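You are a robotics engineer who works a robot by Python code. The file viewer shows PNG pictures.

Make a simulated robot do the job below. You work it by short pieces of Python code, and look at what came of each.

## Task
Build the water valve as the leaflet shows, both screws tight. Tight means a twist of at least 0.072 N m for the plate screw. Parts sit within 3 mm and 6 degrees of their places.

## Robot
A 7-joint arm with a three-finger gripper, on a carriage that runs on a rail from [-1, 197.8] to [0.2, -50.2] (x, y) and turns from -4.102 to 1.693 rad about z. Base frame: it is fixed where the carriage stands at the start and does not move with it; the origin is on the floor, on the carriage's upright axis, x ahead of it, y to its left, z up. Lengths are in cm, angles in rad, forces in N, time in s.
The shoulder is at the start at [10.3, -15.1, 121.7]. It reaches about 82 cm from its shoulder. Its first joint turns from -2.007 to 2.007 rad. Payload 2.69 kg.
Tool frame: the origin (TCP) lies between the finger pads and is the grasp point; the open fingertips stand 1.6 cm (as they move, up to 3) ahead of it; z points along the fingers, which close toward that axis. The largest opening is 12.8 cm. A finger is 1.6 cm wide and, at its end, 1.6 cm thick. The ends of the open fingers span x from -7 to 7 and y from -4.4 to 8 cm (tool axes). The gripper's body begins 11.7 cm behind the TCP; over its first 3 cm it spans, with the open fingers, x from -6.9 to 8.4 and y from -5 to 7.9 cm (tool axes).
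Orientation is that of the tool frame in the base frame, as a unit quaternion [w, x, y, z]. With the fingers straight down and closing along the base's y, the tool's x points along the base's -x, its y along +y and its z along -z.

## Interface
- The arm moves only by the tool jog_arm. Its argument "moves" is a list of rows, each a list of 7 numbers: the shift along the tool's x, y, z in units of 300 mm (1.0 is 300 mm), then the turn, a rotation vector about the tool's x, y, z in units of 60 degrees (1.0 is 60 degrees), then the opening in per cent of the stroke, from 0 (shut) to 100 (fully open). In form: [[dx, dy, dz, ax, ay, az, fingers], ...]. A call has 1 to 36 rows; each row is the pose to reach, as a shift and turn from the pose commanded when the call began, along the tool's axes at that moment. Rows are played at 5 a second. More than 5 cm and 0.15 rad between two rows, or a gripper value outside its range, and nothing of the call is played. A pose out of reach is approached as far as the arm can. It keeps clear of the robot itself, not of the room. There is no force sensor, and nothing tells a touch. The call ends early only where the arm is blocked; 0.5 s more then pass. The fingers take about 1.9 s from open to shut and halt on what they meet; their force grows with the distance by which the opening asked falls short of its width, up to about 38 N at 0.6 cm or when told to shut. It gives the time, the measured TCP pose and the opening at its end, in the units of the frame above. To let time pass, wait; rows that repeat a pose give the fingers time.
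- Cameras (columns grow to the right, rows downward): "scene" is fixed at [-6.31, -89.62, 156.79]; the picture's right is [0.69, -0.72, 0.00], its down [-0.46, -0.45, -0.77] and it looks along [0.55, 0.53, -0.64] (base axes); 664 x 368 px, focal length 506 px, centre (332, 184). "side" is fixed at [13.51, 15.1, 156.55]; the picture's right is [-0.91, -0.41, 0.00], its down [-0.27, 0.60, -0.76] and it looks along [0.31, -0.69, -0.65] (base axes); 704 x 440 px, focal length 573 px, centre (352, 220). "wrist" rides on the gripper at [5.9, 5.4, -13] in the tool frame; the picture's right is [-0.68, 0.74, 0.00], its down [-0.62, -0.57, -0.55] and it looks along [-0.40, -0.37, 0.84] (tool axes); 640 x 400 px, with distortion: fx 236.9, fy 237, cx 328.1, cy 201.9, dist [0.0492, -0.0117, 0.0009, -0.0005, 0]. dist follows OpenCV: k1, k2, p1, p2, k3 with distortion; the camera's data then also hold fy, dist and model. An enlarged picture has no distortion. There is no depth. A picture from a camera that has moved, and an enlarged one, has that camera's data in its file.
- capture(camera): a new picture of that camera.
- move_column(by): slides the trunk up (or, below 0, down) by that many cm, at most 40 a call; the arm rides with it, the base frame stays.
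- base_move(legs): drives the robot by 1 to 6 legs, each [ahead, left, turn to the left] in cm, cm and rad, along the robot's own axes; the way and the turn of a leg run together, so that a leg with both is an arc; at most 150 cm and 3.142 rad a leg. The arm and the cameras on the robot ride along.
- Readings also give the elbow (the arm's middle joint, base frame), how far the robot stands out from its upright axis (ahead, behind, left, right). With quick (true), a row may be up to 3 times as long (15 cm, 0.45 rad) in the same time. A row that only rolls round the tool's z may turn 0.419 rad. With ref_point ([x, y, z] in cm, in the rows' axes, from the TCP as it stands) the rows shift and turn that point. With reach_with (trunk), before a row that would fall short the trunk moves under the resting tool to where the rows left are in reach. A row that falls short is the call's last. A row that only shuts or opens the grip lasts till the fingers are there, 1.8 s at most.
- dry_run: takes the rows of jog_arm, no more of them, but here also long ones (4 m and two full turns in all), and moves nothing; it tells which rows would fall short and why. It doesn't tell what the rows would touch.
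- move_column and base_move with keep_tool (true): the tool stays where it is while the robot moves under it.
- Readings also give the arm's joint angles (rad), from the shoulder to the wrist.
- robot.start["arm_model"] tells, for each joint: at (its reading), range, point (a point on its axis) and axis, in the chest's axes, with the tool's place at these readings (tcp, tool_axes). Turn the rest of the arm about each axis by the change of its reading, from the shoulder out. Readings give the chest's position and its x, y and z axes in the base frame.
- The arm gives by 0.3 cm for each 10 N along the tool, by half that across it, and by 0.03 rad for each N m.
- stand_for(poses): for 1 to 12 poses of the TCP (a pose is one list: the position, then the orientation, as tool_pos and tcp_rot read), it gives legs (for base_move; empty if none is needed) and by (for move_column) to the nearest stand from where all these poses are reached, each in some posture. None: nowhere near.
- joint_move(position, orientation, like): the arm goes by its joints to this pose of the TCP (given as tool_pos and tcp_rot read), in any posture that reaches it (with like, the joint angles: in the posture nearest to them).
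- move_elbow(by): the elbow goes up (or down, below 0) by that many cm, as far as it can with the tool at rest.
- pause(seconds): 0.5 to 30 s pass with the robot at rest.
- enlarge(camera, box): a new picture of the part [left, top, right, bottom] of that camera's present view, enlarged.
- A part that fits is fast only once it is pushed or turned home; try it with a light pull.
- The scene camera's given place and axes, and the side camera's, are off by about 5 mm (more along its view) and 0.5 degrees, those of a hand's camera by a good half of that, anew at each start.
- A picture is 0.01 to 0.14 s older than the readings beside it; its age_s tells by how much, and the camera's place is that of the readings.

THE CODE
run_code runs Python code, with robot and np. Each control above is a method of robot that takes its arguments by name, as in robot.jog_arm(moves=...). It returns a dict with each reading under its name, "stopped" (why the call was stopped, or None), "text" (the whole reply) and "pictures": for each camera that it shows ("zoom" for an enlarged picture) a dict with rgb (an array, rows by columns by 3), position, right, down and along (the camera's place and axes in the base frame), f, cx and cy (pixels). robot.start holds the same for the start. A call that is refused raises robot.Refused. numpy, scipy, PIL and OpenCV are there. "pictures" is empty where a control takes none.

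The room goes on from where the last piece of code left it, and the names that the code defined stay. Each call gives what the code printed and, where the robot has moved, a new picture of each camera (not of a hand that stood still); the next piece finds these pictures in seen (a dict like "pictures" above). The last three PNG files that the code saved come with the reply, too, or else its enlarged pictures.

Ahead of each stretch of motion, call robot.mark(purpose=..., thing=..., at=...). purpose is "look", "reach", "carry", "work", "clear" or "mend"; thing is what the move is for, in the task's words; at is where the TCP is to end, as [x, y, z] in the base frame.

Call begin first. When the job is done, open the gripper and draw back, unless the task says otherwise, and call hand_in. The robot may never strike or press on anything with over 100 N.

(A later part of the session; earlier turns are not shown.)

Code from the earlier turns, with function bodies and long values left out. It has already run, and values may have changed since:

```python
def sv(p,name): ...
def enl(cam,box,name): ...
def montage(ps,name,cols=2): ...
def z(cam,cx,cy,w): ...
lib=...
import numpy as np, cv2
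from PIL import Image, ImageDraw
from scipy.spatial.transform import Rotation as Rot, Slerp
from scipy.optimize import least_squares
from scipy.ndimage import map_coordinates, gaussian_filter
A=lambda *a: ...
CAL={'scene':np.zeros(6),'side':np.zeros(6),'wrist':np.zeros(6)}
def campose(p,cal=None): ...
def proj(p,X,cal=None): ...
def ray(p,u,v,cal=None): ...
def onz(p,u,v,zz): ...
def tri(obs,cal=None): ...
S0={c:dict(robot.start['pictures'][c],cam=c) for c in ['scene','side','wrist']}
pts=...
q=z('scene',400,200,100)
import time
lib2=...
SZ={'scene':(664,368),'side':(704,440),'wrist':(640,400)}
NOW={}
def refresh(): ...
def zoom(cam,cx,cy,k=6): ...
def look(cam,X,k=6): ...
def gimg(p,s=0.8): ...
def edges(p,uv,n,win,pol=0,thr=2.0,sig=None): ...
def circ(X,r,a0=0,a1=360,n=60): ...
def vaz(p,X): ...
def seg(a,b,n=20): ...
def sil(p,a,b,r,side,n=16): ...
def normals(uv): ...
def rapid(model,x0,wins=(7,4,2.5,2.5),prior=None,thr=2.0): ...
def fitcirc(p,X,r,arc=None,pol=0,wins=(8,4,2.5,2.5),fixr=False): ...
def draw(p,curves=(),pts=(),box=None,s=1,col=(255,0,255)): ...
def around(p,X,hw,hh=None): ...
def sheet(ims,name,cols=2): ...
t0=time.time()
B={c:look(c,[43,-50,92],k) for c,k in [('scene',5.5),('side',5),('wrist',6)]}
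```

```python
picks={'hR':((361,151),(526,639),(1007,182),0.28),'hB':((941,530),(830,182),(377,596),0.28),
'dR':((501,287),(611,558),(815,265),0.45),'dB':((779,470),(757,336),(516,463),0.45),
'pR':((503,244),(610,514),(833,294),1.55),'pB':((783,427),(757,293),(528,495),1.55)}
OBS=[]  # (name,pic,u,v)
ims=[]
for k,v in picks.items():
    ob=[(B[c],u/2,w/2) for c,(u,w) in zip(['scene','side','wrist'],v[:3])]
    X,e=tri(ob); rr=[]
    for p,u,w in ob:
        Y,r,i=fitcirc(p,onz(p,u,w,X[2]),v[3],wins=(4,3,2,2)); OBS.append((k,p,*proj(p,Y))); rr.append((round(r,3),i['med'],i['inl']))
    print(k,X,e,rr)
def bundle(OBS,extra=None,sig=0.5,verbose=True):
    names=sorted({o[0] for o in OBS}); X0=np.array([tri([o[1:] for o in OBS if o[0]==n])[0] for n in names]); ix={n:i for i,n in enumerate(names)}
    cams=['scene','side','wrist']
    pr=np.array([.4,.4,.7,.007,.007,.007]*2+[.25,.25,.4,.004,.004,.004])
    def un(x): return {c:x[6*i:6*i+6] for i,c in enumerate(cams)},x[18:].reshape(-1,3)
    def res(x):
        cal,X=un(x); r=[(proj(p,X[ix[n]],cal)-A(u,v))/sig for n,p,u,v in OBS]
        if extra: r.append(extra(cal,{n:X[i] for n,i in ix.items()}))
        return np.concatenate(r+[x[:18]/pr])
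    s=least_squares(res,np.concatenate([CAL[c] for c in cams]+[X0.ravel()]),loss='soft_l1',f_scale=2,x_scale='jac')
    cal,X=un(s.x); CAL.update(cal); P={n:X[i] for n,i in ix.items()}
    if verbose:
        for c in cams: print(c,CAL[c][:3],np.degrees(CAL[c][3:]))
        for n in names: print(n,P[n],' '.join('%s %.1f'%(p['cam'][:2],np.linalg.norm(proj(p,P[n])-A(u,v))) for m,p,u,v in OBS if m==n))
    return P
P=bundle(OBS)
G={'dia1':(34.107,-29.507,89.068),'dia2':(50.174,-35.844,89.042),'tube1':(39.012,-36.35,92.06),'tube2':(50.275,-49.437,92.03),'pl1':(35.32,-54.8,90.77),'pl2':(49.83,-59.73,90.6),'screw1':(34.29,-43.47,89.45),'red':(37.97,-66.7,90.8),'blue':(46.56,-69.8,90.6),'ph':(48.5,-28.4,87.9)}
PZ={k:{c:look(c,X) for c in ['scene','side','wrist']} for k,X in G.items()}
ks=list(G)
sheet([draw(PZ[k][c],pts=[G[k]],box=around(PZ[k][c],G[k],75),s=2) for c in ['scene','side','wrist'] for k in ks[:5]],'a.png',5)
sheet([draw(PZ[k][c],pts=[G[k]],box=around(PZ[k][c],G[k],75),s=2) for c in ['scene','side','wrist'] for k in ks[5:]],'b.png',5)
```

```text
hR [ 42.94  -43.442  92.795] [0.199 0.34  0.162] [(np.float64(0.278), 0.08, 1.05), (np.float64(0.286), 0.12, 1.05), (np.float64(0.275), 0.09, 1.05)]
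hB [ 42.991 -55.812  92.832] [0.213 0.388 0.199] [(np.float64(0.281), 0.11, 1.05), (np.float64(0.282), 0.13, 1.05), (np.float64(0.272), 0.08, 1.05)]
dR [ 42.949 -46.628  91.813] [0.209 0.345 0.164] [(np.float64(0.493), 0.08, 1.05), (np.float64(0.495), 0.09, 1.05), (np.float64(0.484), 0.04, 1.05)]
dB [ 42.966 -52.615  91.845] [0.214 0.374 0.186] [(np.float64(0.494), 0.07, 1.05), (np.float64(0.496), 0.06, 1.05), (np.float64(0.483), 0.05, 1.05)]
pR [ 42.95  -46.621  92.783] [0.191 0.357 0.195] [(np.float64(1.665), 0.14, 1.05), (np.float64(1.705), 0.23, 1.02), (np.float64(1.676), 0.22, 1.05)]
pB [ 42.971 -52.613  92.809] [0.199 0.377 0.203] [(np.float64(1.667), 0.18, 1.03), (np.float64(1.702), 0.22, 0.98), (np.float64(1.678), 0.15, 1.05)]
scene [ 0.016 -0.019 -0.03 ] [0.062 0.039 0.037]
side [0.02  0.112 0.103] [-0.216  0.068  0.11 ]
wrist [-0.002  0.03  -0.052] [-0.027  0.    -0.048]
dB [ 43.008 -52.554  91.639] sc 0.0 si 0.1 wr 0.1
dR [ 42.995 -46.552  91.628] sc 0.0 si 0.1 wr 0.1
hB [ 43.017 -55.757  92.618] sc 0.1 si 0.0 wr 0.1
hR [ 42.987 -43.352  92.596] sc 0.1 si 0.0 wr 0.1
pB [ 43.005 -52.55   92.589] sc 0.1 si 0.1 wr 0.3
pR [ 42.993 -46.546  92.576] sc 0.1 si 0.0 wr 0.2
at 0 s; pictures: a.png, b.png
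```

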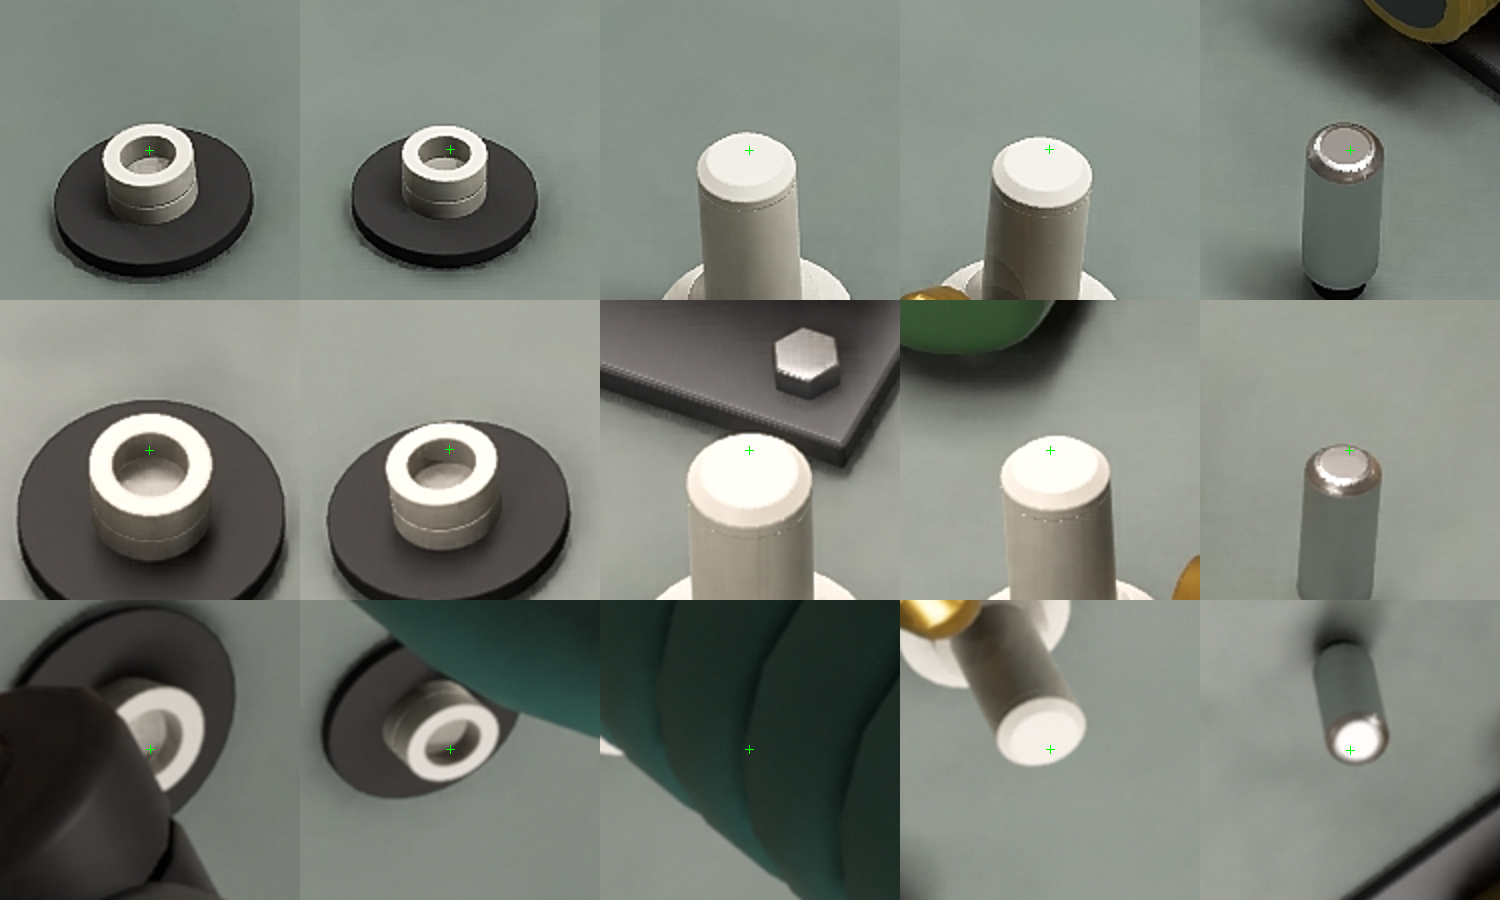

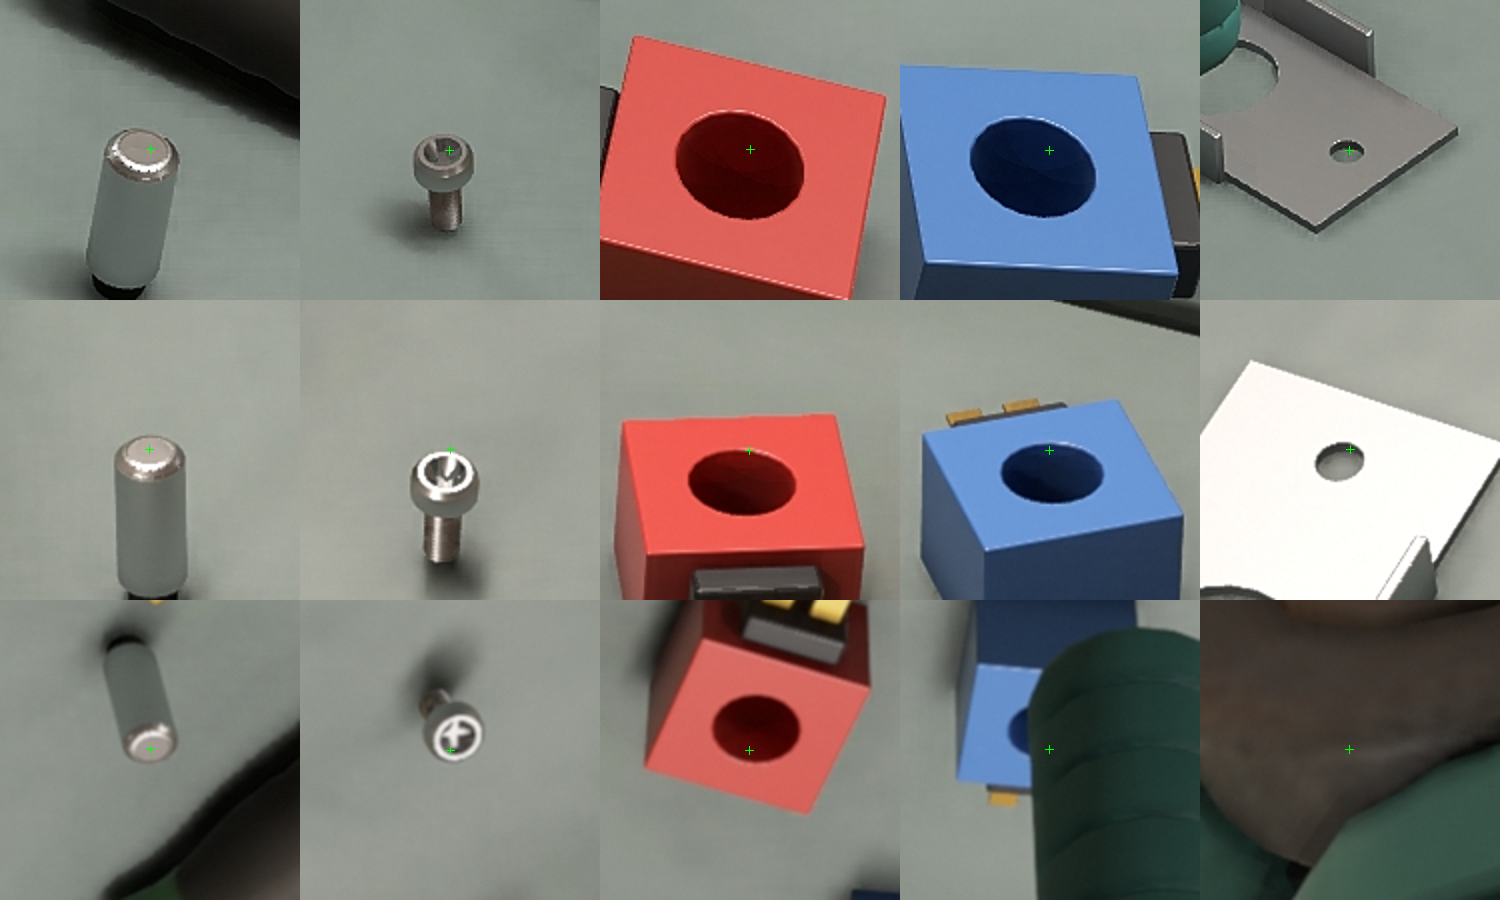

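```python
def sp(k,c,u,v):  # sheet px (within 300 tile) -> picture px
    p=PZ[k][c]; CALs={a:b.copy() for a,b in CAL.items()}
    b=[int(round(t)) for t in around(p,G[k],75)]; return p,b[0]+u/2,b[1]+v/2
pk={'dia1':({'scene':(148,153),'side':(150,164)},0.48),'dia2':({'scene':(144,153),'side':(141,162),'wrist':(153,141)},0.48),
'red':({'scene':(140,164),'side':(142,182),'wrist':(157,129)},0.9),'blue':({'scene':(133,167),'side':(152,172)},0.9),'ph':({'scene':(147,151),'side':(140,161)},0.3),
'tube1':({'scene':(147,167),'side':(150,180)},0.78),'tube2':({'scene':(142,172),'side':(156,173),'wrist':(141,131)},0.78)}
new=[]; ims=[]
for k,(d,r0) in pk.items():
    ob=[sp(k,c,*uv) for c,uv in d.items()]; X,e=tri(ob); rr=[]
    for p,u,w in ob:
        Y,r,i=fitcirc(p,onz(p,u,w,X[2]),r0,wins=(4,3,2,2)); new.append((k,p,*proj(p,Y))); rr.append((float(round(r,3)),i['med'],i['inl']))
        ims.append(draw(p,[circ(Y,r)],box=around(p,Y,40),s=3))
    print(k,X,e,rr)
sheet(ims,'a.png',6)
OBS+= [o for o in new if not o[0].startswith('tube')]
P=bundle(OBS)
G2={'rack':(32,-68,88.8),'ph2':(48.5,-16,87.9),'scr2':(42,-59,89.6)}
for k in G2: PZ[k]={c:look(c,G2[k],4 if k=='rack' else 6) for c in ['scene','side','wrist']}
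sheet([PZ['rack'][c] for c in ['scene','side','wrist']]+[PZ['ph2']['scene']],'b.png')
```

```text
dia1 [ 34.094 -29.424  88.939] [0.029 0.029] [(0.449, 0.05, 1.05), (0.455, 0.05, 1.05)]
dia2 [ 50.208 -35.706  88.886] [0.03  0.045 0.02 ] [(0.447, 0.06, 1.05), (0.449, 0.04, 1.05), (0.442, 0.04, 1.05)]
red [ 38.021 -66.555  90.27 ] [0.027 0.014 0.013] [(0.834, 0.08, 1.05), (0.831, 0.13, 1.05), (0.825, 0.07, 1.05)]
blue [ 46.454 -69.685  90.257] [0.017 0.017] [(0.833, 0.1, 1.05), (0.829, 0.1, 1.05)]
ph [ 48.571 -28.268  87.78 ] [0.014 0.014] [(0.301, 0.07, 1.05), (0.303, 0.06, 1.05)]
tube1 [ 38.992 -36.258  91.63 ] [0.022 0.022] [(0.777, 0.18, 1.05), (0.778, 0.11, 1.05)]
tube2 [ 50.173 -49.416  91.625] [0.016 0.027 0.013] [(0.776, 0.13, 1.05), (0.781, 0.11, 0.98), (0.78, 0.07, 1.05)]
scene [-0.138 -0.022 -0.261] [0.081 0.131 0.001]
side [-0.08   0.145  0.31 ] [-0.23   0.081  0.024]
wrist [-0.015  0.063 -0.018] [ 0.021  0.088 -0.09 ]
blue [ 46.57  -69.699  90.112] sc 0.0 si 0.0
dB [ 43.08  -52.517  91.57 ] sc 0.0 si 0.1 wr 0.1
dR [ 43.053 -46.507  91.577] sc 0.1 si 0.1 wr 0.1
dia1 [ 34.11  -29.397  88.907] sc 0.0 si 0.0
dia2 [ 50.256 -35.663  88.847] sc 0.1 si 0.0 wr 0.1
hB [ 43.096 -55.724  92.541] sc 0.1 si 0.0 wr 0.1
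hR [ 43.038 -43.303  92.554] sc 0.1 si 0.0 wr 0.0
pB [ 43.077 -52.512  92.521] sc 0.1 si 0.1 wr 0.2
pR [ 43.051 -46.5    92.525] sc 0.2 si 0.0 wr 0.2
ph [ 48.593 -28.233  87.752] sc 0.0 si 0.0
red [ 38.114 -66.562  90.14 ] sc 0.0 si 0.0 wr 0.1
at 0 s; pictures: a.png, b.png
```

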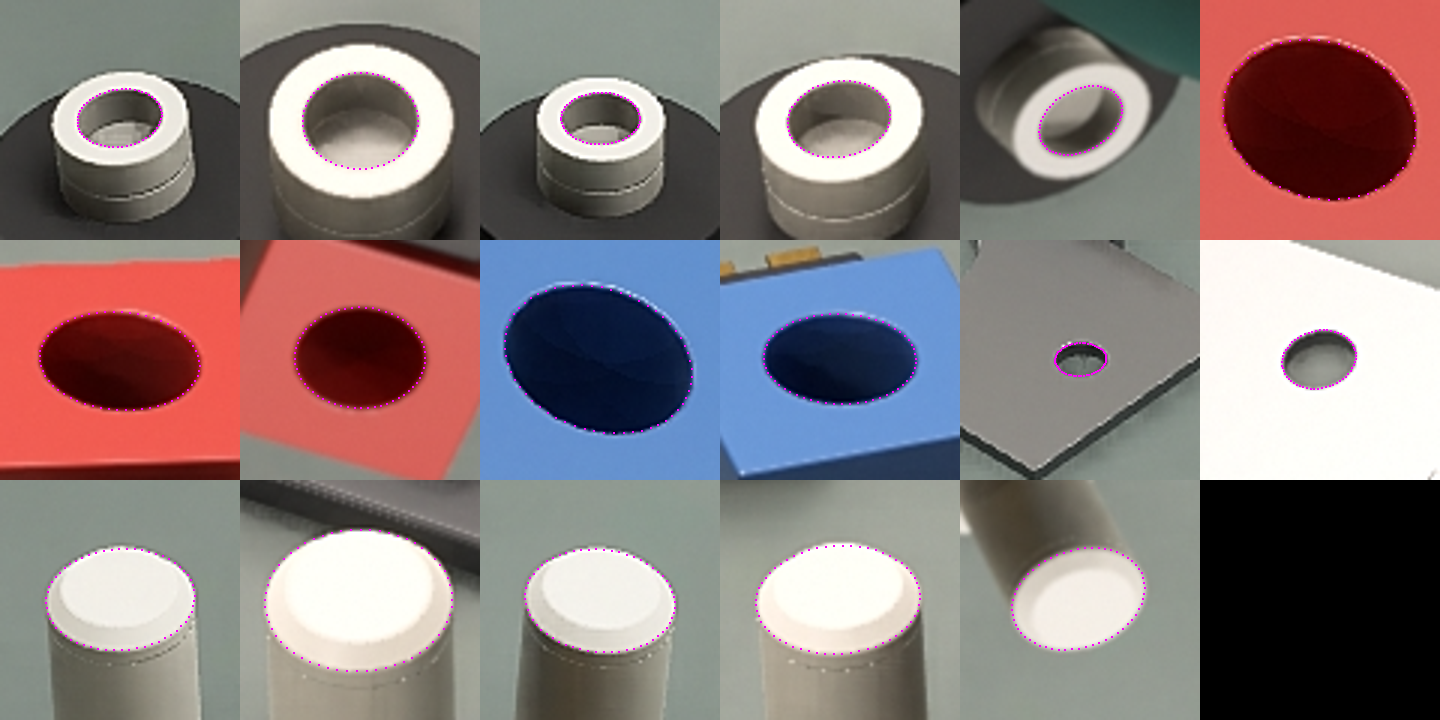

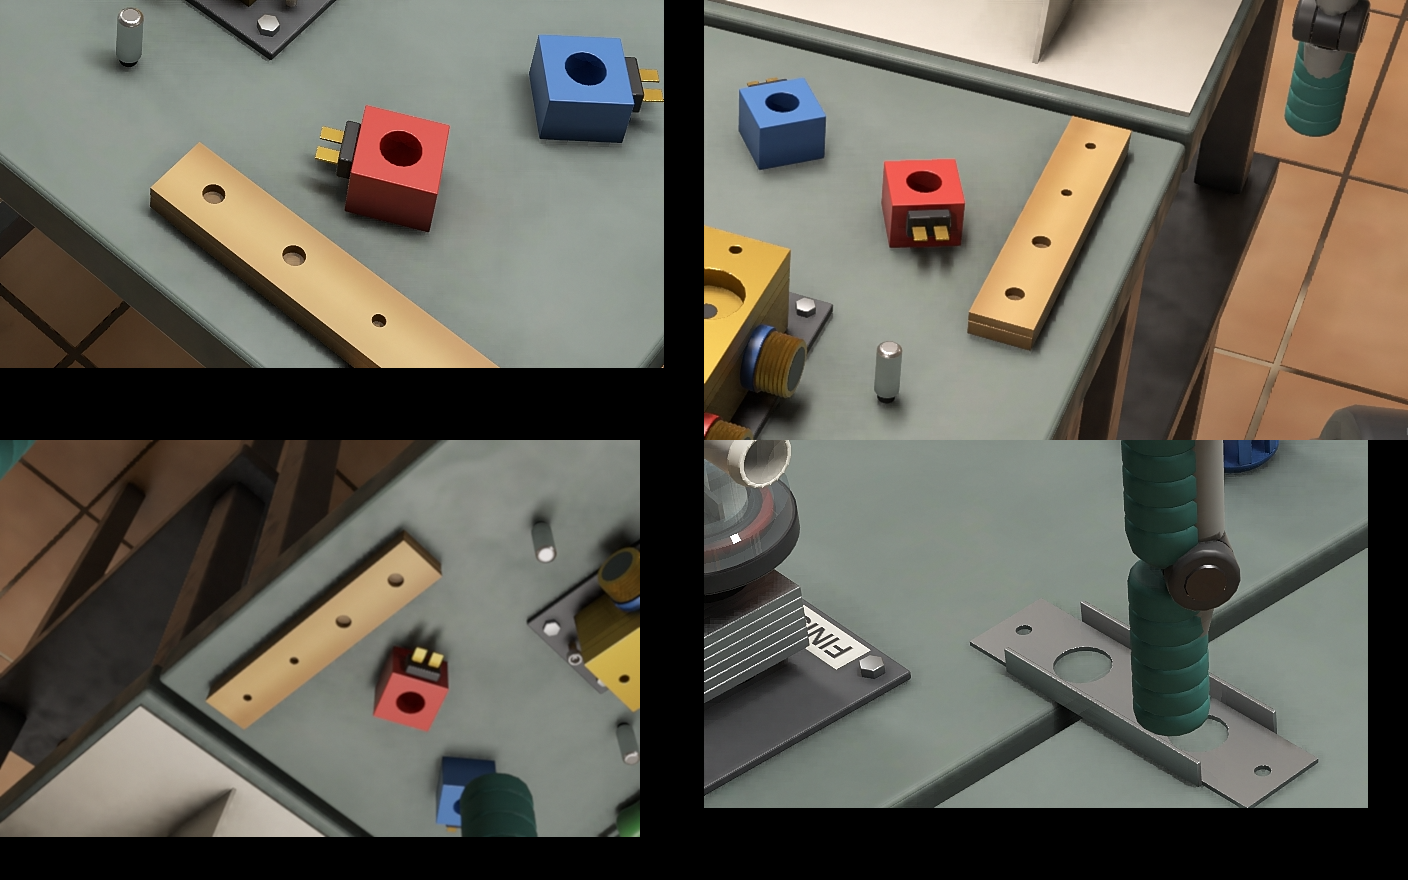

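```python
rk={'rk1':((214,194),(311,293),(396,140),0.45),'rk2':((294,256),(337,241),(344,181),0.45),'rk3':((379,320),(362,192),(294,220),0.27)}
for k,v in rk.items():
    ob=[(PZ['rack'][c],u,w) for c,(u,w) in zip(['scene','side','wrist'],v[:3])]
    X,e=tri(ob); rr=[]
    for p,u,w in ob:
        Y,r,i=fitcirc(p,onz(p,u,w,X[2]),v[3],wins=(3,2,2,2)); OBS.append((k,p,*proj(p,Y))); rr.append((float(round(r,3)),i['med'],i['inl']))
    print(k,X,e,rr)
def level(cal,P):
    pairs=[('dia1','dia2'),('hR','hB'),('dR','dB'),('red','blue'),('rk1','rk3')]
    return A([(P[a][2]-P[b][2])/0.005 for a,b in pairs])
P=bundle(OBS,level)
ims=[]
for k,dz in [('dia1',-.6),('tube1',-2.4),('pl1',-1.6),('screw1',-1)]:
    for c in ['scene','side']:
        X=A(G[k])+A(0,0,dz); ims.append(draw(PZ[k][c],box=around(PZ[k][c],X,90,110),s=2))
sheet(ims,'a.png',4)
F={c:look(c,[48,-8,95],3) for c in ['scene','side']}
sheet([F['scene'],F['side']],'b.png')
```

```text
rk1 [ 32.095 -62.071  88.897] [0.011 0.025 0.03 ] [(0.45, 0.05, 1.05), (0.435, 0.04, 1.05), (0.433, 0.05, 1.05)]
rk2 [ 32.12  -66.072  88.876] [0.022 0.05  0.04 ] [(0.451, 0.04, 1.05), (0.433, 0.04, 1.05), (0.431, 0.08, 1.05)]
rk3 [ 32.135 -70.076  88.886] [0.008 0.042 0.05 ] [(0.266, 0.06, 1.05), (0.248, 0.03, 1.05), (0.232, 0.03, 1.05)]
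scene [-0.192  0.034 -0.232] [ 0.183  0.201 -0.106]
side [-0.072  0.212  0.305] [-0.119  0.034  0.107]
wrist [-0.009  0.116 -0.045] [-0.058  0.144 -0.067]
blue [ 46.649 -69.701  90.264] sc 0.0 si 0.0
dB [ 43.166 -52.529  91.69 ] sc 0.0 si 0.1 wr 0.1
dR [ 43.141 -46.522  91.69 ] sc 0.1 si 0.1 wr 0.1
dia1 [ 34.214 -29.42   88.978] sc 0.1 si 0.1
dia2 [ 50.344 -35.681  88.978] sc 0.0 si 0.1 wr 0.1
hB [ 43.179 -55.735  92.664] sc 0.1 si 0.0 wr 0.1
hR [ 43.125 -43.319  92.664] sc 0.1 si 0.0 wr 0.1
pB [ 43.161 -52.524  92.64 ] sc 0.1 si 0.1 wr 0.2
pR [ 43.136 -46.515  92.638] sc 0.1 si 0.0 wr 0.1
ph [ 48.689 -28.255  87.869] sc 0.0 si 0.0
red [ 38.202 -66.569  90.264] sc 0.1 si 0.0 wr 0.1
rk1 [ 32.193 -62.084  88.98 ] sc 0.1 si 0.0 wr 0.1
rk2 [ 32.211 -66.089  88.979] sc 0.0 si 0.0 wr 0.0
rk3 [ 32.231 -70.096  88.981] sc 0.1 si 0.0 wr 0.1
at 0 s; pictures: a.png, b.png
```

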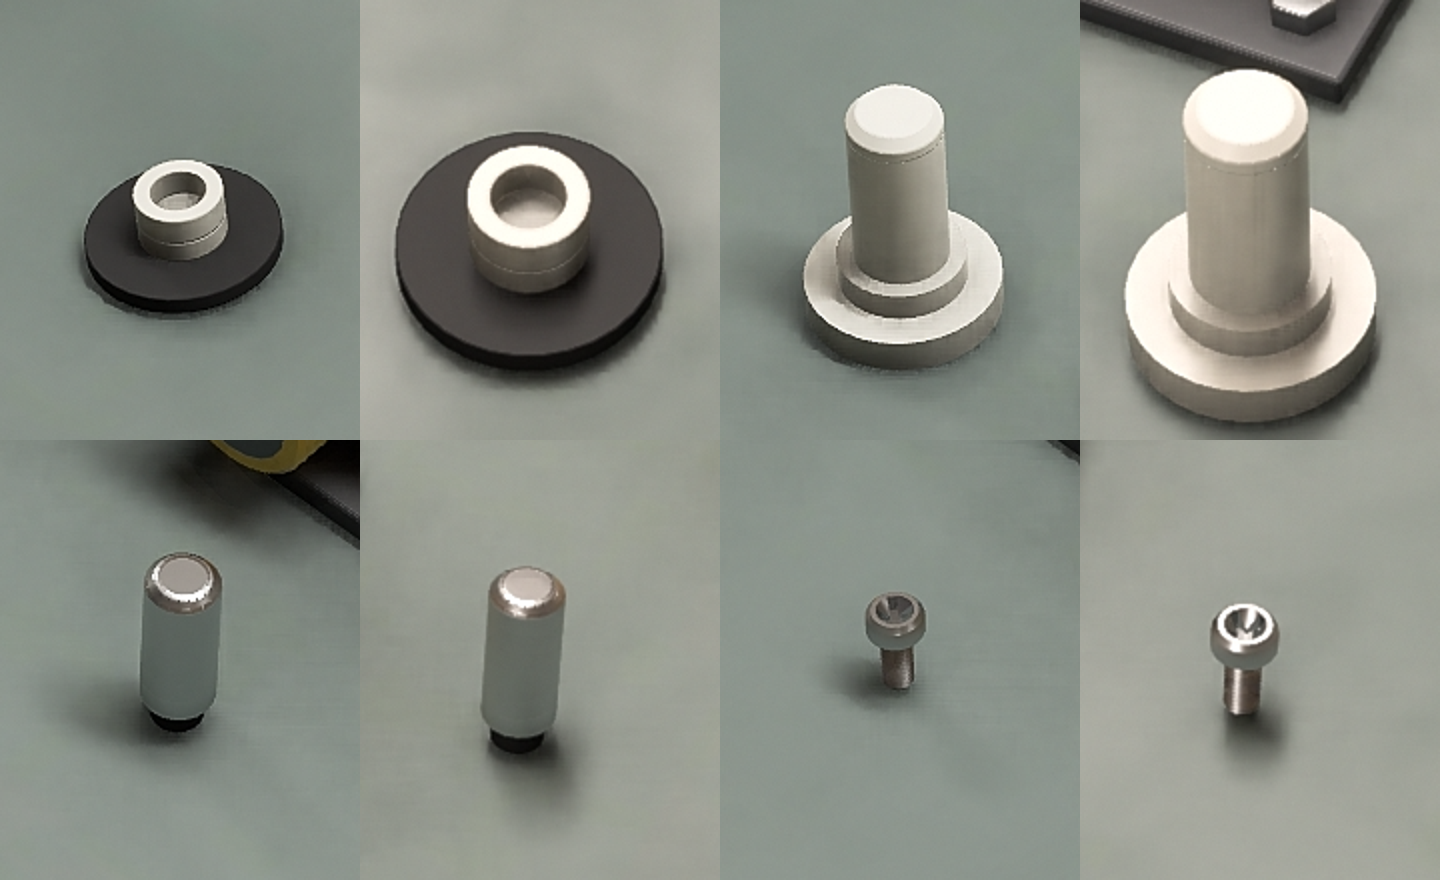

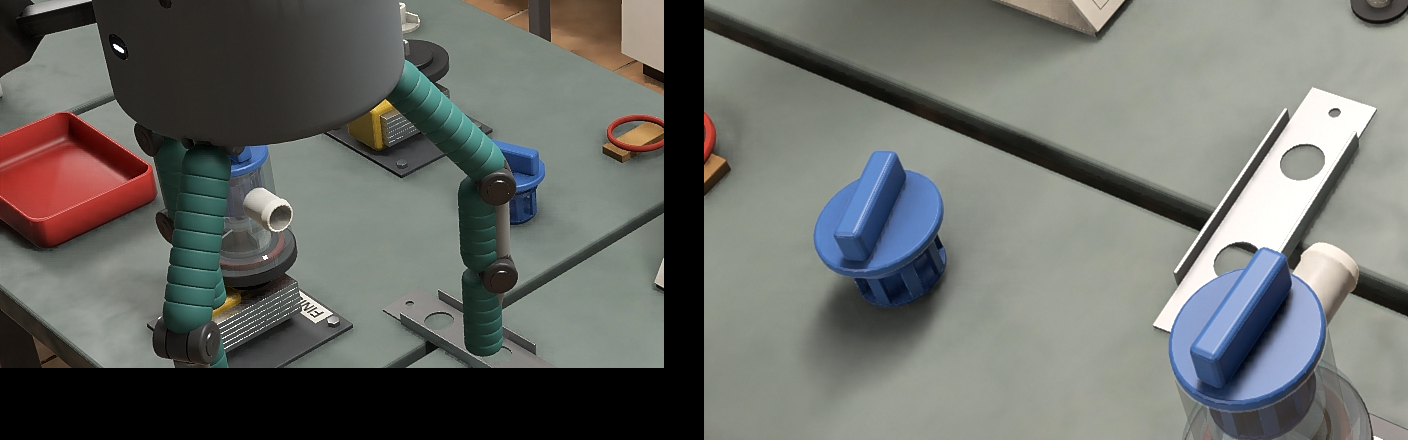

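```python
lib3 = r'''
def arc(p,X,r,a0,a1,n=30):
    a=vaz(p,X); return circ(X,r,a+a0,a+a1,n)
NEAR=(105,255); FAR=(-75,75)
def show(model,x,name,hw=70,hh=None,s=3,cols=3,ctr=None):
    cs={}
    for p,C,pol in model(x): cs.setdefault(id(p),[p,[]])[1].append(C)
    ims=[draw(p,C,box=around(p,np.concatenate(C).mean(0) if ctr is None else ctr,hw,hh),s=s) for p,C in cs.values()]
    if name: sheet(ims,name,cols)
    return ims
'''
open('lib3.py','w').write(lib3); exec(lib3)
def m_dia(ps):
    def m(x):
        X,Y,zt,ri,ro,zd,rd,zb=x; o=[]
        for p in ps:
            o+=[(p,arc(p,[X,Y,zt],ri,0,360),0),(p,arc(p,[X,Y,zt],ro,0,360),0),(p,arc(p,[X,Y,zd],ro,120,240),0),(p,arc(p,[X,Y,zd],rd,40,80,8),0),(p,arc(p,[X,Y,zd],rd,-80,-40,8),0),(p,arc(p,[X,Y,zd],rd,130,230),0),(p,arc(p,[X,Y,zb],rd,*NEAR),0)]
        return o
    return m
ims=[]
for k in ['dia1','dia2']:
    m=m_dia([PZ[k]['scene'],PZ[k]['side']]); x,i=rapid(m,[*P[k],0.45,0.75,88.0,1.6,87.72],wins=(3,2,1.5)); print(k,x,i['med'],i['inl']); ims+=show(m,x,None,75,s=2)
def m_tube(ps):
    def m(x):
        X,Y,zt,r,zc,rc,zf,rf,zb=x; o=[]
        for p in ps:
            o+=[(p,arc(p,[X,Y,zt],r,*NEAR),0)]+[(p,sil(p,[X,Y,zt-.3],[X,Y,zc+1.3],r,s),0) for s in (1,-1)]+[(p,arc(p,[X,Y,zc],rc,*NEAR),0),(p,arc(p,[X,Y,zf],rc,120,240),0),(p,arc(p,[X,Y,zf],rf,60,300),0),(p,arc(p,[X,Y,zb],rf,*NEAR),0),(p,arc(p,[X,Y,zt+.2],r-.2,*FAR),0)]
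        return o
    return m
for k in ['tube1','tube2']:
    X,_=tri([o[1:] for o in new if o[0]==k]); m=m_tube([PZ[k]['scene'],PZ[k]['side']]); x,i=rapid(m,[*X,0.78,88.9,1.05,88.4,1.6,87.72],wins=(4,3,2,1.5)); print(k,x,i['med'],i['inl']); ims+=show(m,x,None,75,100,s=2); P[k]=x[:3]
sheet(ims,'a.png',4)
def m_pl(ps):
    def m(x):
        X,Y,zt,r,rt,zb,rb=x; o=[]
        for p in ps:
            o+=[(p,sil(p,[X,Y,zt-.5],[X,Y,zb+.9],r,s),0) for s in (1,-1)]+[(p,arc(p,[X,Y,zt],rt,0,360),0),(p,arc(p,[X,Y,zb],rb,*NEAR),0)]
        return o
    return m
ims=[]
for k,uv in [('pl1',((146,145),(143,166))),('pl2',((143,147),(150,152)))]:
    CALk=dict(CAL)
    X=A(G[k])+A(0.1,0.1,-0.15)
    m=m_pl([PZ[k][c] for c in ['scene','side','wrist']]); x,i=rapid(m,[X[0],X[1],90.55,0.55,0.35,87.72,0.38],wins=(8,5,3,2,1.5)); print(k,x,i['med'],i['inl']); ims+=show(m,x,None,50,65,s=3); P[k]=x[:3]
sheet(ims,'b.png',3)
```

```text
dia1 [ 34.211 -29.421  88.983   0.453   0.721  88.098   1.592  87.769] 0.15 0.98
dia2 [ 50.344 -35.682  88.974   0.448   0.723  88.085   1.594  87.765] 0.13 0.99
tube1 [ 39.116 -36.221  91.707   0.784  88.818   1.047  88.327   1.602  87.739] 0.18 0.92
tube2 [ 50.345 -49.39   91.69    0.786  88.803   1.037  88.313   1.599  87.728] 0.17 0.85
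pl1 [ 35.525 -54.635  90.608   0.543   0.385  88.2     0.541] 0.14 0.94
pl2 [ 49.962 -59.65   90.602   0.542   0.391  88.202   0.541] 0.12 0.95
at 0 s; pictures: a.png, b.png
```

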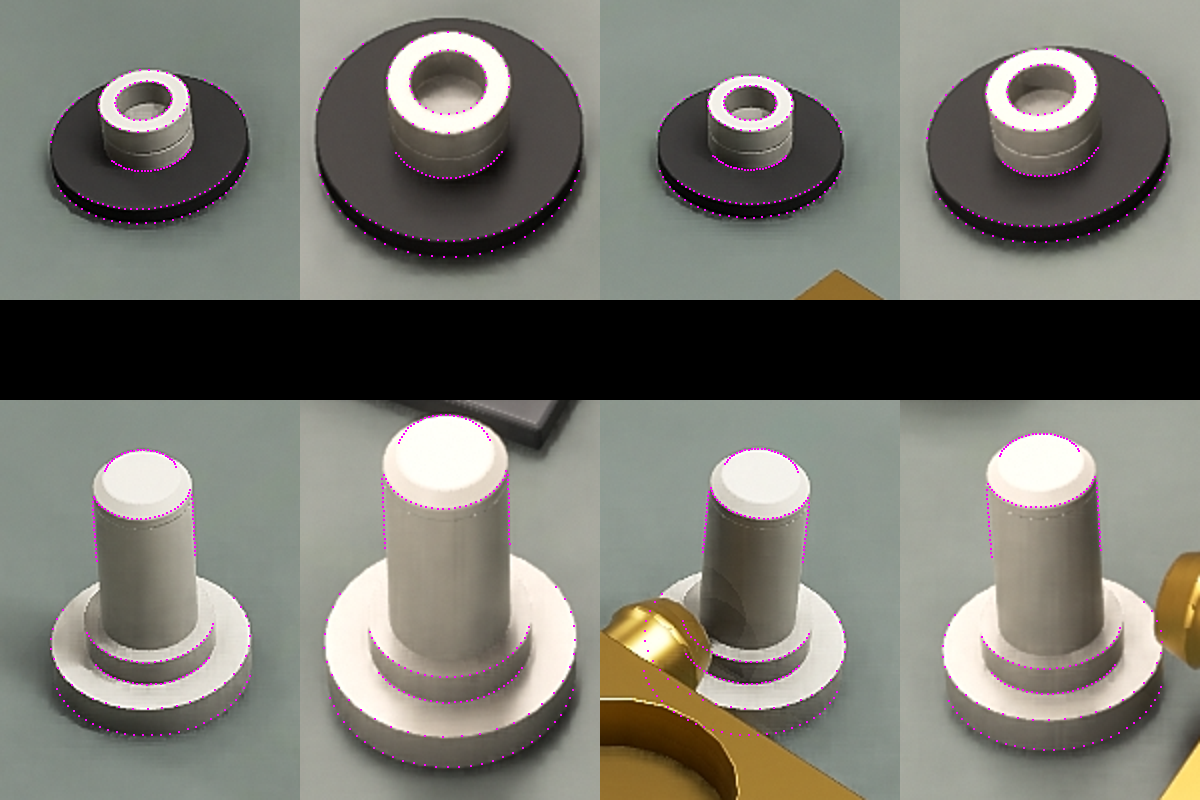

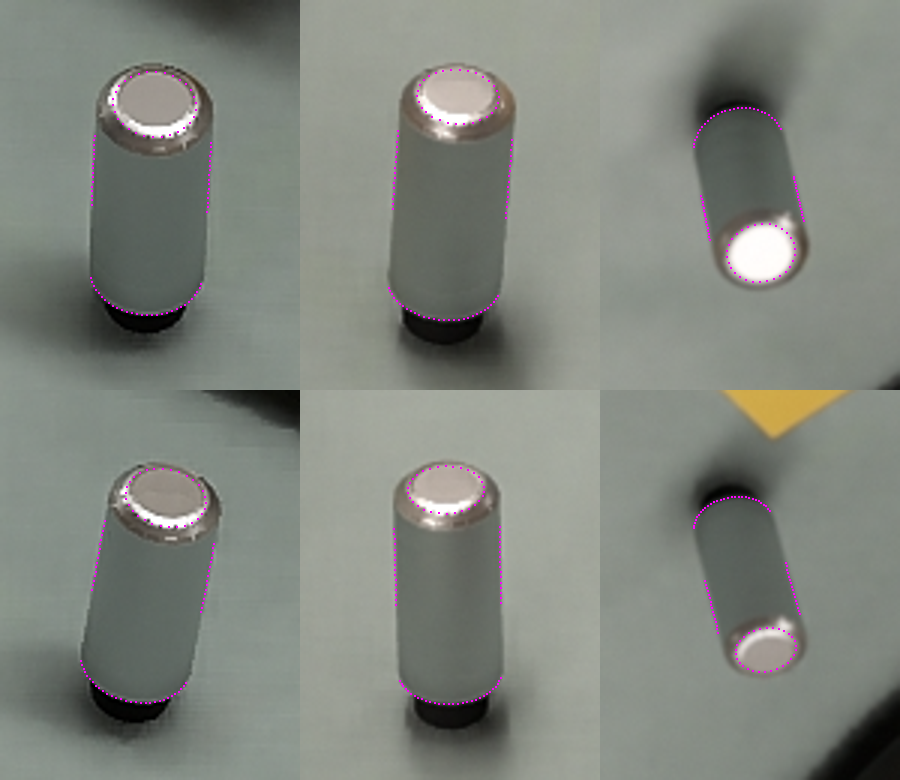

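```python
def q2R(q): return Rot.from_quat([q[1],q[2],q[3],q[0]]).as_matrix()
ST={'p':A(robot.start['tool_pos']),'R':q2R(robot.start['tcp_rot']),'w':robot.start['gripper_width']}
FA=np.radians([90,210,330])
def tips(p,R,w,dz): return [p+R@A((w/2+.8)*np.cos(a),(w/2+.8)*np.sin(a),dz) for a in FA]
T=tips(ST['p'],ST['R'],ST['w'],1.6); ims=[]; FZ={}
for c in ['scene','side','wrist']:
    for j,t in enumerate(T):
        p=look(c,t+A(0,0,1),6 if c!='wrist' else 4); FZ[c,j]=p
        ims.append(draw(p,[circ(t,0.8)]+[sil(p,t,t+A(0,0,3),0.8,s) for s in (1,-1)],box=around(p,t+A(0,0,1),150,150),s=1.5))
sheet(ims,'a.png',3)
```

```text
at 0 s; pictures: a.png
```

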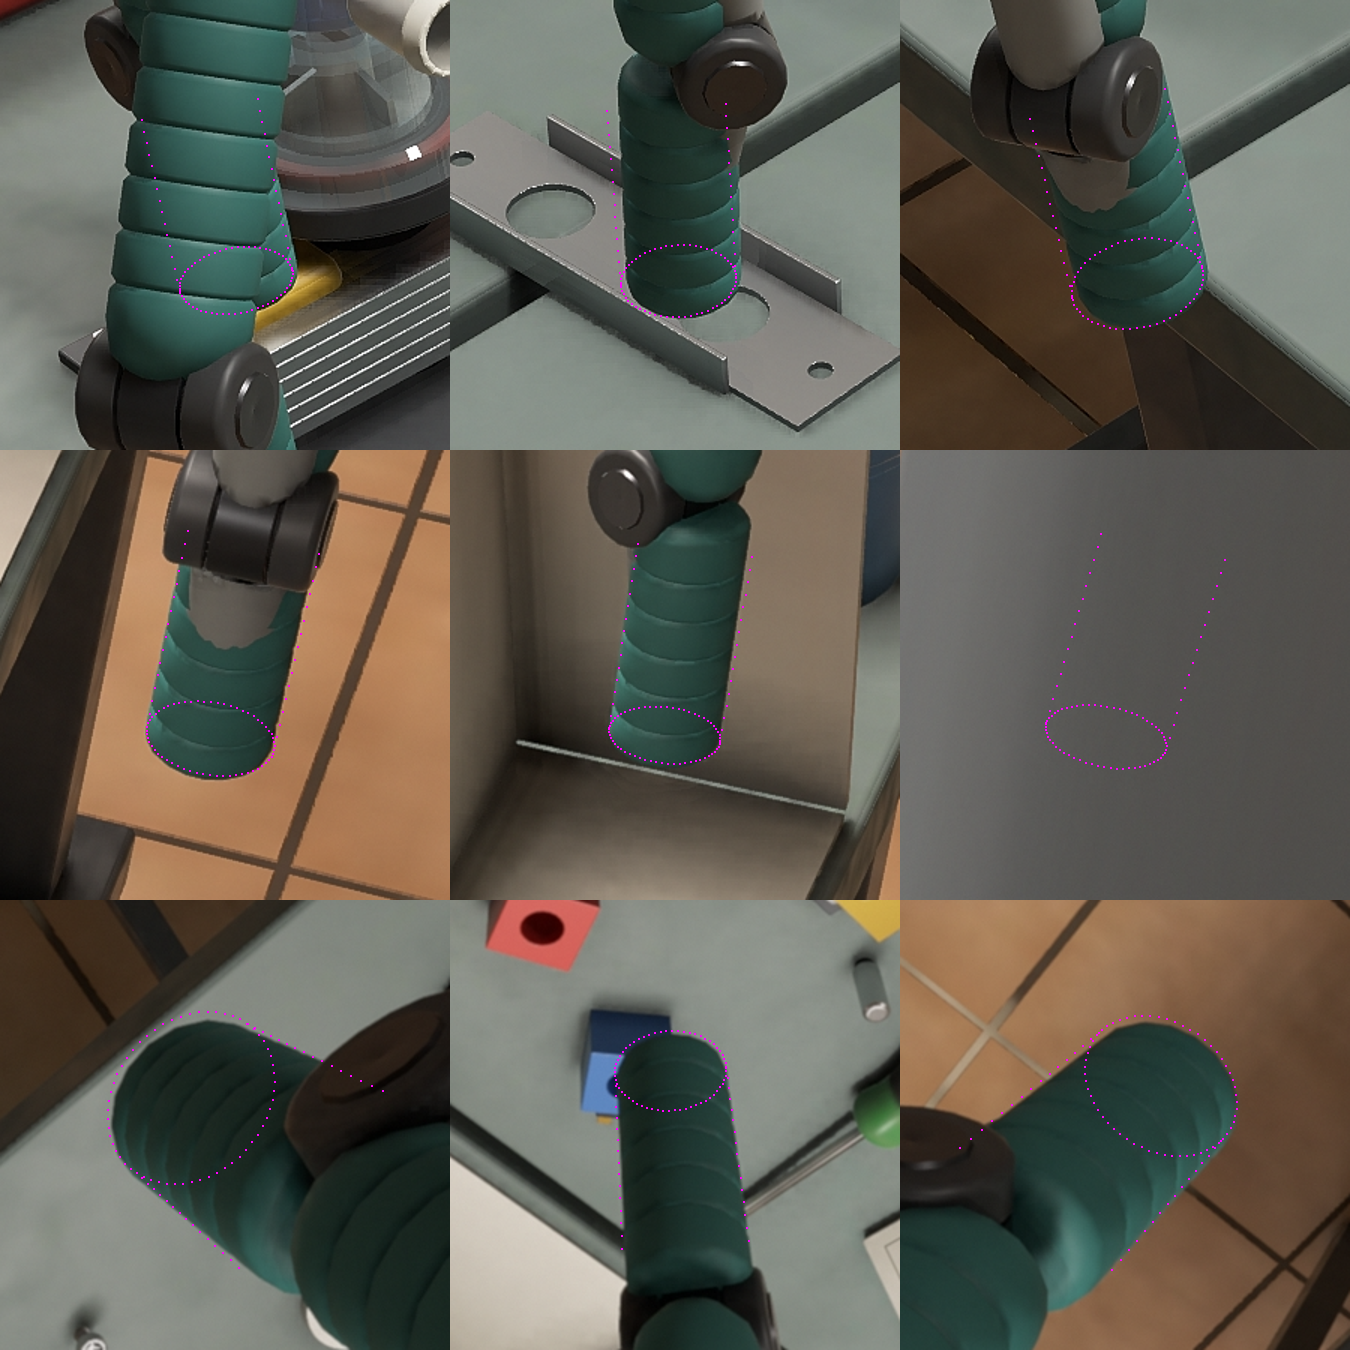

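```python
print('pump cap',tri([(F['scene'],232,158),(F['side'],544,345)]))
print('pump spout',tri([(F['scene'],277,214),(F['side'],628,268)]))
print('leaflet TL',tri([(S0['scene'],393,27),(S0['side'],44,138)]))
print('leaflet TR',tri([(S0['scene'],591,92),(S0['side'],220,26)]))
print('leaflet BL',tri([(S0['scene'],345,156),(S0['side'],177,303)]))
print('leaflet BR',tri([(S0['scene'],516,247),(S0['side'],298,162)]))
print('agit board',tri([(S0['scene'],539,320),(S0['side'],500,160)]))
Hc={c:look(c,[13.1,-42.4,131.7],3) for c in ['scene','side']}
sheet([draw(Hc[c],pts=[[13.1,-42.4,131.7]]) for c in Hc],'a.png')
Q=look('scene',[40,-10,97],4); draw(Q,s=1.5).save('b.png')
```

```text
pump cap (array([ 39.162,  -9.491, 101.736]), array([0.137, 0.137]))
pump spout (array([ 38.96 , -14.443,  99.638]), array([0.068, 0.068]))
leaflet TL (array([ 77.363, -27.463, 114.349]), array([0.34, 0.34]))
leaflet TR (array([ 77.802, -69.136, 114.523]), array([0.139, 0.139]))
leaflet BL (array([ 62.613, -27.789,  88.088]), array([0.031, 0.031]))
leaflet BR (array([ 63.841, -69.683,  87.81 ]), array([0.195, 0.195]))
agit board (array([ 30.953, -79.844,  99.704]), array([8.786, 8.786]))
at 0 s; pictures: a.png, b.png
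```

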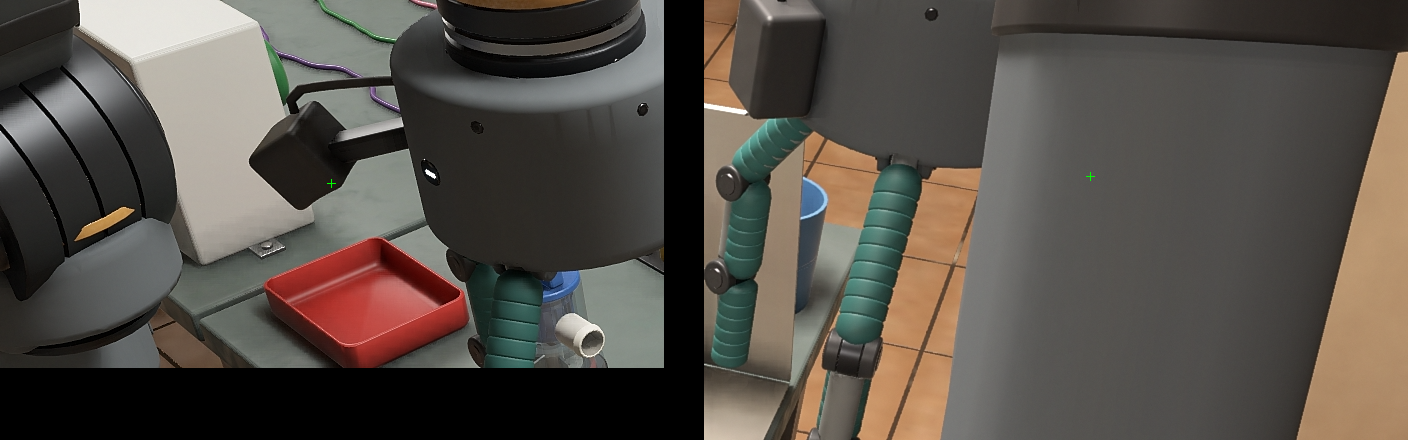

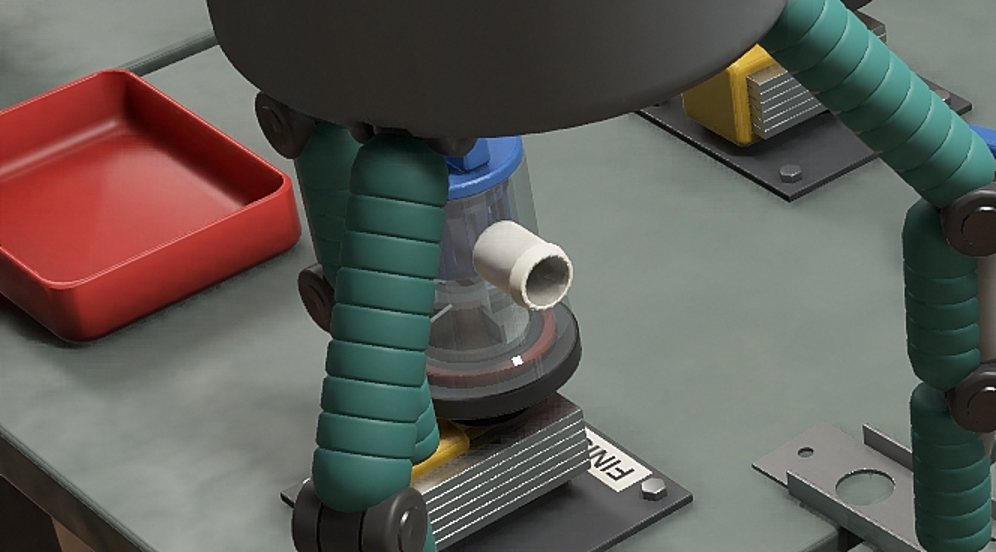

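```python
lib4 = r'''
R0=np.diag([-1.,1,-1])
def RY(deg): return Rot.from_euler('z',deg,degrees=True).as_matrix()@R0
def yawof(R):
    M=R@R0; return np.degrees(np.arctan2(M[1,0]-M[0,1],M[0,0]+M[1,1]))
WMAX=12.83
def plan(wps,acc=45.,wmax=0.62):
    """wps: dicts p,R,g (opening cm),v (cm/s on the leg to it),b (blend radius). -> poses at 5 Hz"""
    K=[dict(p=CMD['p'],R=CMD['R'],g=CMD['g'],v=20,b=0)]
    for w in wps:
        k=dict(K[-1]); k.update(v=20,b=0); k.update(w); k['p']=A(k['p']); K.append(k)
    n=len(K); Pn=np.array([k['p'] for k in K])
    sl=Slerp(np.arange(n),Rot.from_matrix([k['R'] for k in K]))
    L=np.linalg.norm(np.diff(Pn,axis=0),axis=1)
    U=np.linspace(0,n-1,400*(n-1)+1); Pp=np.stack([np.interp(U,np.arange(n),Pn[:,i]) for i in range(3)],1)
    for j in range(1,n-1):
        b=K[j]['b']
        if b<=0: continue
        fa=min(b/max(L[j-1],1e-6),0.98 if K[j-1]['b']<=0 else .5); fb=min(b/max(L[j],1e-6),0.98 if K[j+1]['b']<=0 else .5)
        a0=Pn[j]+(Pn[j-1]-Pn[j])*fa; a1=Pn[j]+(Pn[j+1]-Pn[j])*fb; m=(U>=j-fa)&(U<=j+fb)
        t=np.interp(U[m],[j-fa,j,j+fb],[0,.5,1])[:,None]; Pp[m]=(1-t)**2*a0+2*t*(1-t)*Pn[j]+t*t*a1
    Rs=sl(U); Gs=np.interp(U,np.arange(n),[k['g'] for k in K])
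    dp=np.linalg.norm(np.diff(Pp,axis=0),axis=1); da=(Rs[1:]*Rs[:-1].inv()).magnitude(); dg=abs(np.diff(Gs))
    ds=np.maximum.reduce([dp,da*15,dg*1.0,np.full(len(dp),1e-7)])
    vl=A([K[min(int(u)+1,n-1)]['v'] for u in U[:-1]])
    vm=ds/np.maximum.reduce([dp/vl,da/wmax,dg/6.,ds/24.]); v=np.concatenate([[0],np.minimum(vm[1:],vm[:-1]),[0]])
    for j in range(1,n-1):
        if K[j]['b']<=0 and L[j]>1e-3 and L[j-1]>1e-3 and (Pn[j+1]-Pn[j])@(Pn[j]-Pn[j-1])/L[j]/L[j-1]<0.8: v[400*j]=min(v[400*j],1.)
    for i in range(len(ds)): v[i+1]=min(v[i+1],np.sqrt(v[i]**2+2*acc*ds[i]))
    for i in range(len(ds)-1,-1,-1): v[i]=min(v[i],np.sqrt(v[i+1]**2+2*acc*ds[i]))
    T=np.concatenate([[0],np.cumsum(2*ds/(v[1:]+v[:-1]))]); N=max(1,int(np.ceil(T[-1]/0.2)))
    uu=np.interp(np.linspace(0,T[-1],N+1)[1:],T,U)
    return [(A([np.interp(u,U,Pp[:,i]) for i in range(3)]),sl(u).as_matrix(),float(np.interp(u,U,Gs))) for u in uu]
def rows(poses):
    return [[*map(float,CMD['R'].T@(p-CMD['p'])/30),*map(float,Rot.from_matrix(CMD['R'].T@R).as_rotvec()/(np.pi/3)),float(np.clip(100*g/WMAX,0,100))] for p,R,g in poses]
LOG=[]
def upd(r):
    ST.update(p=A(r['tool_pos']),R=q2R(r['tcp_rot']),w=r['gripper_width'],j=A(r['joint angles']),r=r)
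    for c,p in r.get('pictures',{}).items():
        if c in SZ: NOW[c]=dict(p,cam=c)
    if 'wrist' not in r.get('pictures',{}): NOW['wrist']=dict(robot.capture(camera='wrist')['pictures']['wrist'],cam='wrist')
def play(poses,quiet=False):
    while poses:
        ch,poses=poses[:36],poses[36:]
        r=robot.jog_arm(moves=rows(ch)); CMD.update(p=ch[-1][0].copy(),R=ch[-1][1].copy(),g=ch[-1][2]); upd(r)
        LOG.append((r['t'],CMD['p'].copy(),CMD['R'].copy(),CMD['g'],ST['p'].copy(),ST['R'].copy(),ST['w'],ST['j'].copy()))
        if not quiet or r['stopped']:
            print('t',r['t'],'rows',len(ch),'cmd',CMD['p'],'err',ST['p']-CMD['p'],'rot err',np.degrees(Rot.from_matrix(ST['R']@CMD['R'].T).as_rotvec()),'w',ST['w'],'j',ST['j'])
        if r['stopped']:
            print('STOPPED',r['stopped'],r['text']); raise RuntimeError('stopped')
    return r
def go(*wps,**kw): return play(plan(list(wps),**kw))
def dry(*wps):
    ps=plan(list(wps)); st=max(1,int(np.ceil(len(ps)/36))); ps=ps[::-1][::st][::-1]
    r=robot.dry_run(moves=rows(ps)); print(len(ps),r['text']); return r
def grip(g): return play([(CMD['p'],CMD['R'],g)])
def mark(purpose,thing,at): robot.mark(purpose=purpose,thing=thing,at=[round(float(a),2) for a in at])
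'''
open('lib4.py','w').write(lib4); exec(lib4)
CMD={'p':ST['p'].copy(),'R':R0.copy(),'g':WMAX}
Y0=-42
W=[dict(p=[34.2,-29.4,103],R=RY(Y0),g=3.2,b=7),dict(p=[34.2,-29.4,94.0],v=12)]
for p,R,g in plan(W): print(p,round(yawof(R),1),round(g,2))
r=dry(*W)
```

```text
[ 19.409 -47.31  118.286] -1.2 12.56
[ 20.696 -45.752 116.957] -4.7 11.74
[ 22.487 -43.583 115.105] -9.7 10.61
[ 24.283 -41.409 113.25 ] -14.6 9.47
[ 26.078 -39.235 111.394] -19.6 8.34
[ 27.873 -37.061 109.539] -24.5 7.2
[ 29.669 -34.887 107.683] -29.5 6.07
[ 31.398 -32.793 105.774] -34.4 4.93
[ 32.738 -31.17  103.535] -39.4 3.8
[ 33.537 -30.203 101.348] -42.0 3.2
[ 33.984 -29.662  99.191] -42.0 3.2
[ 34.183 -29.421  96.943] -42.0 3.2
[ 34.2   -29.4    94.806] -42.0 3.2
[ 34.2 -29.4  94. ] -42.0 3.2
14 every row is in reach
at 0 s; pictures: scene, wrist, side
```

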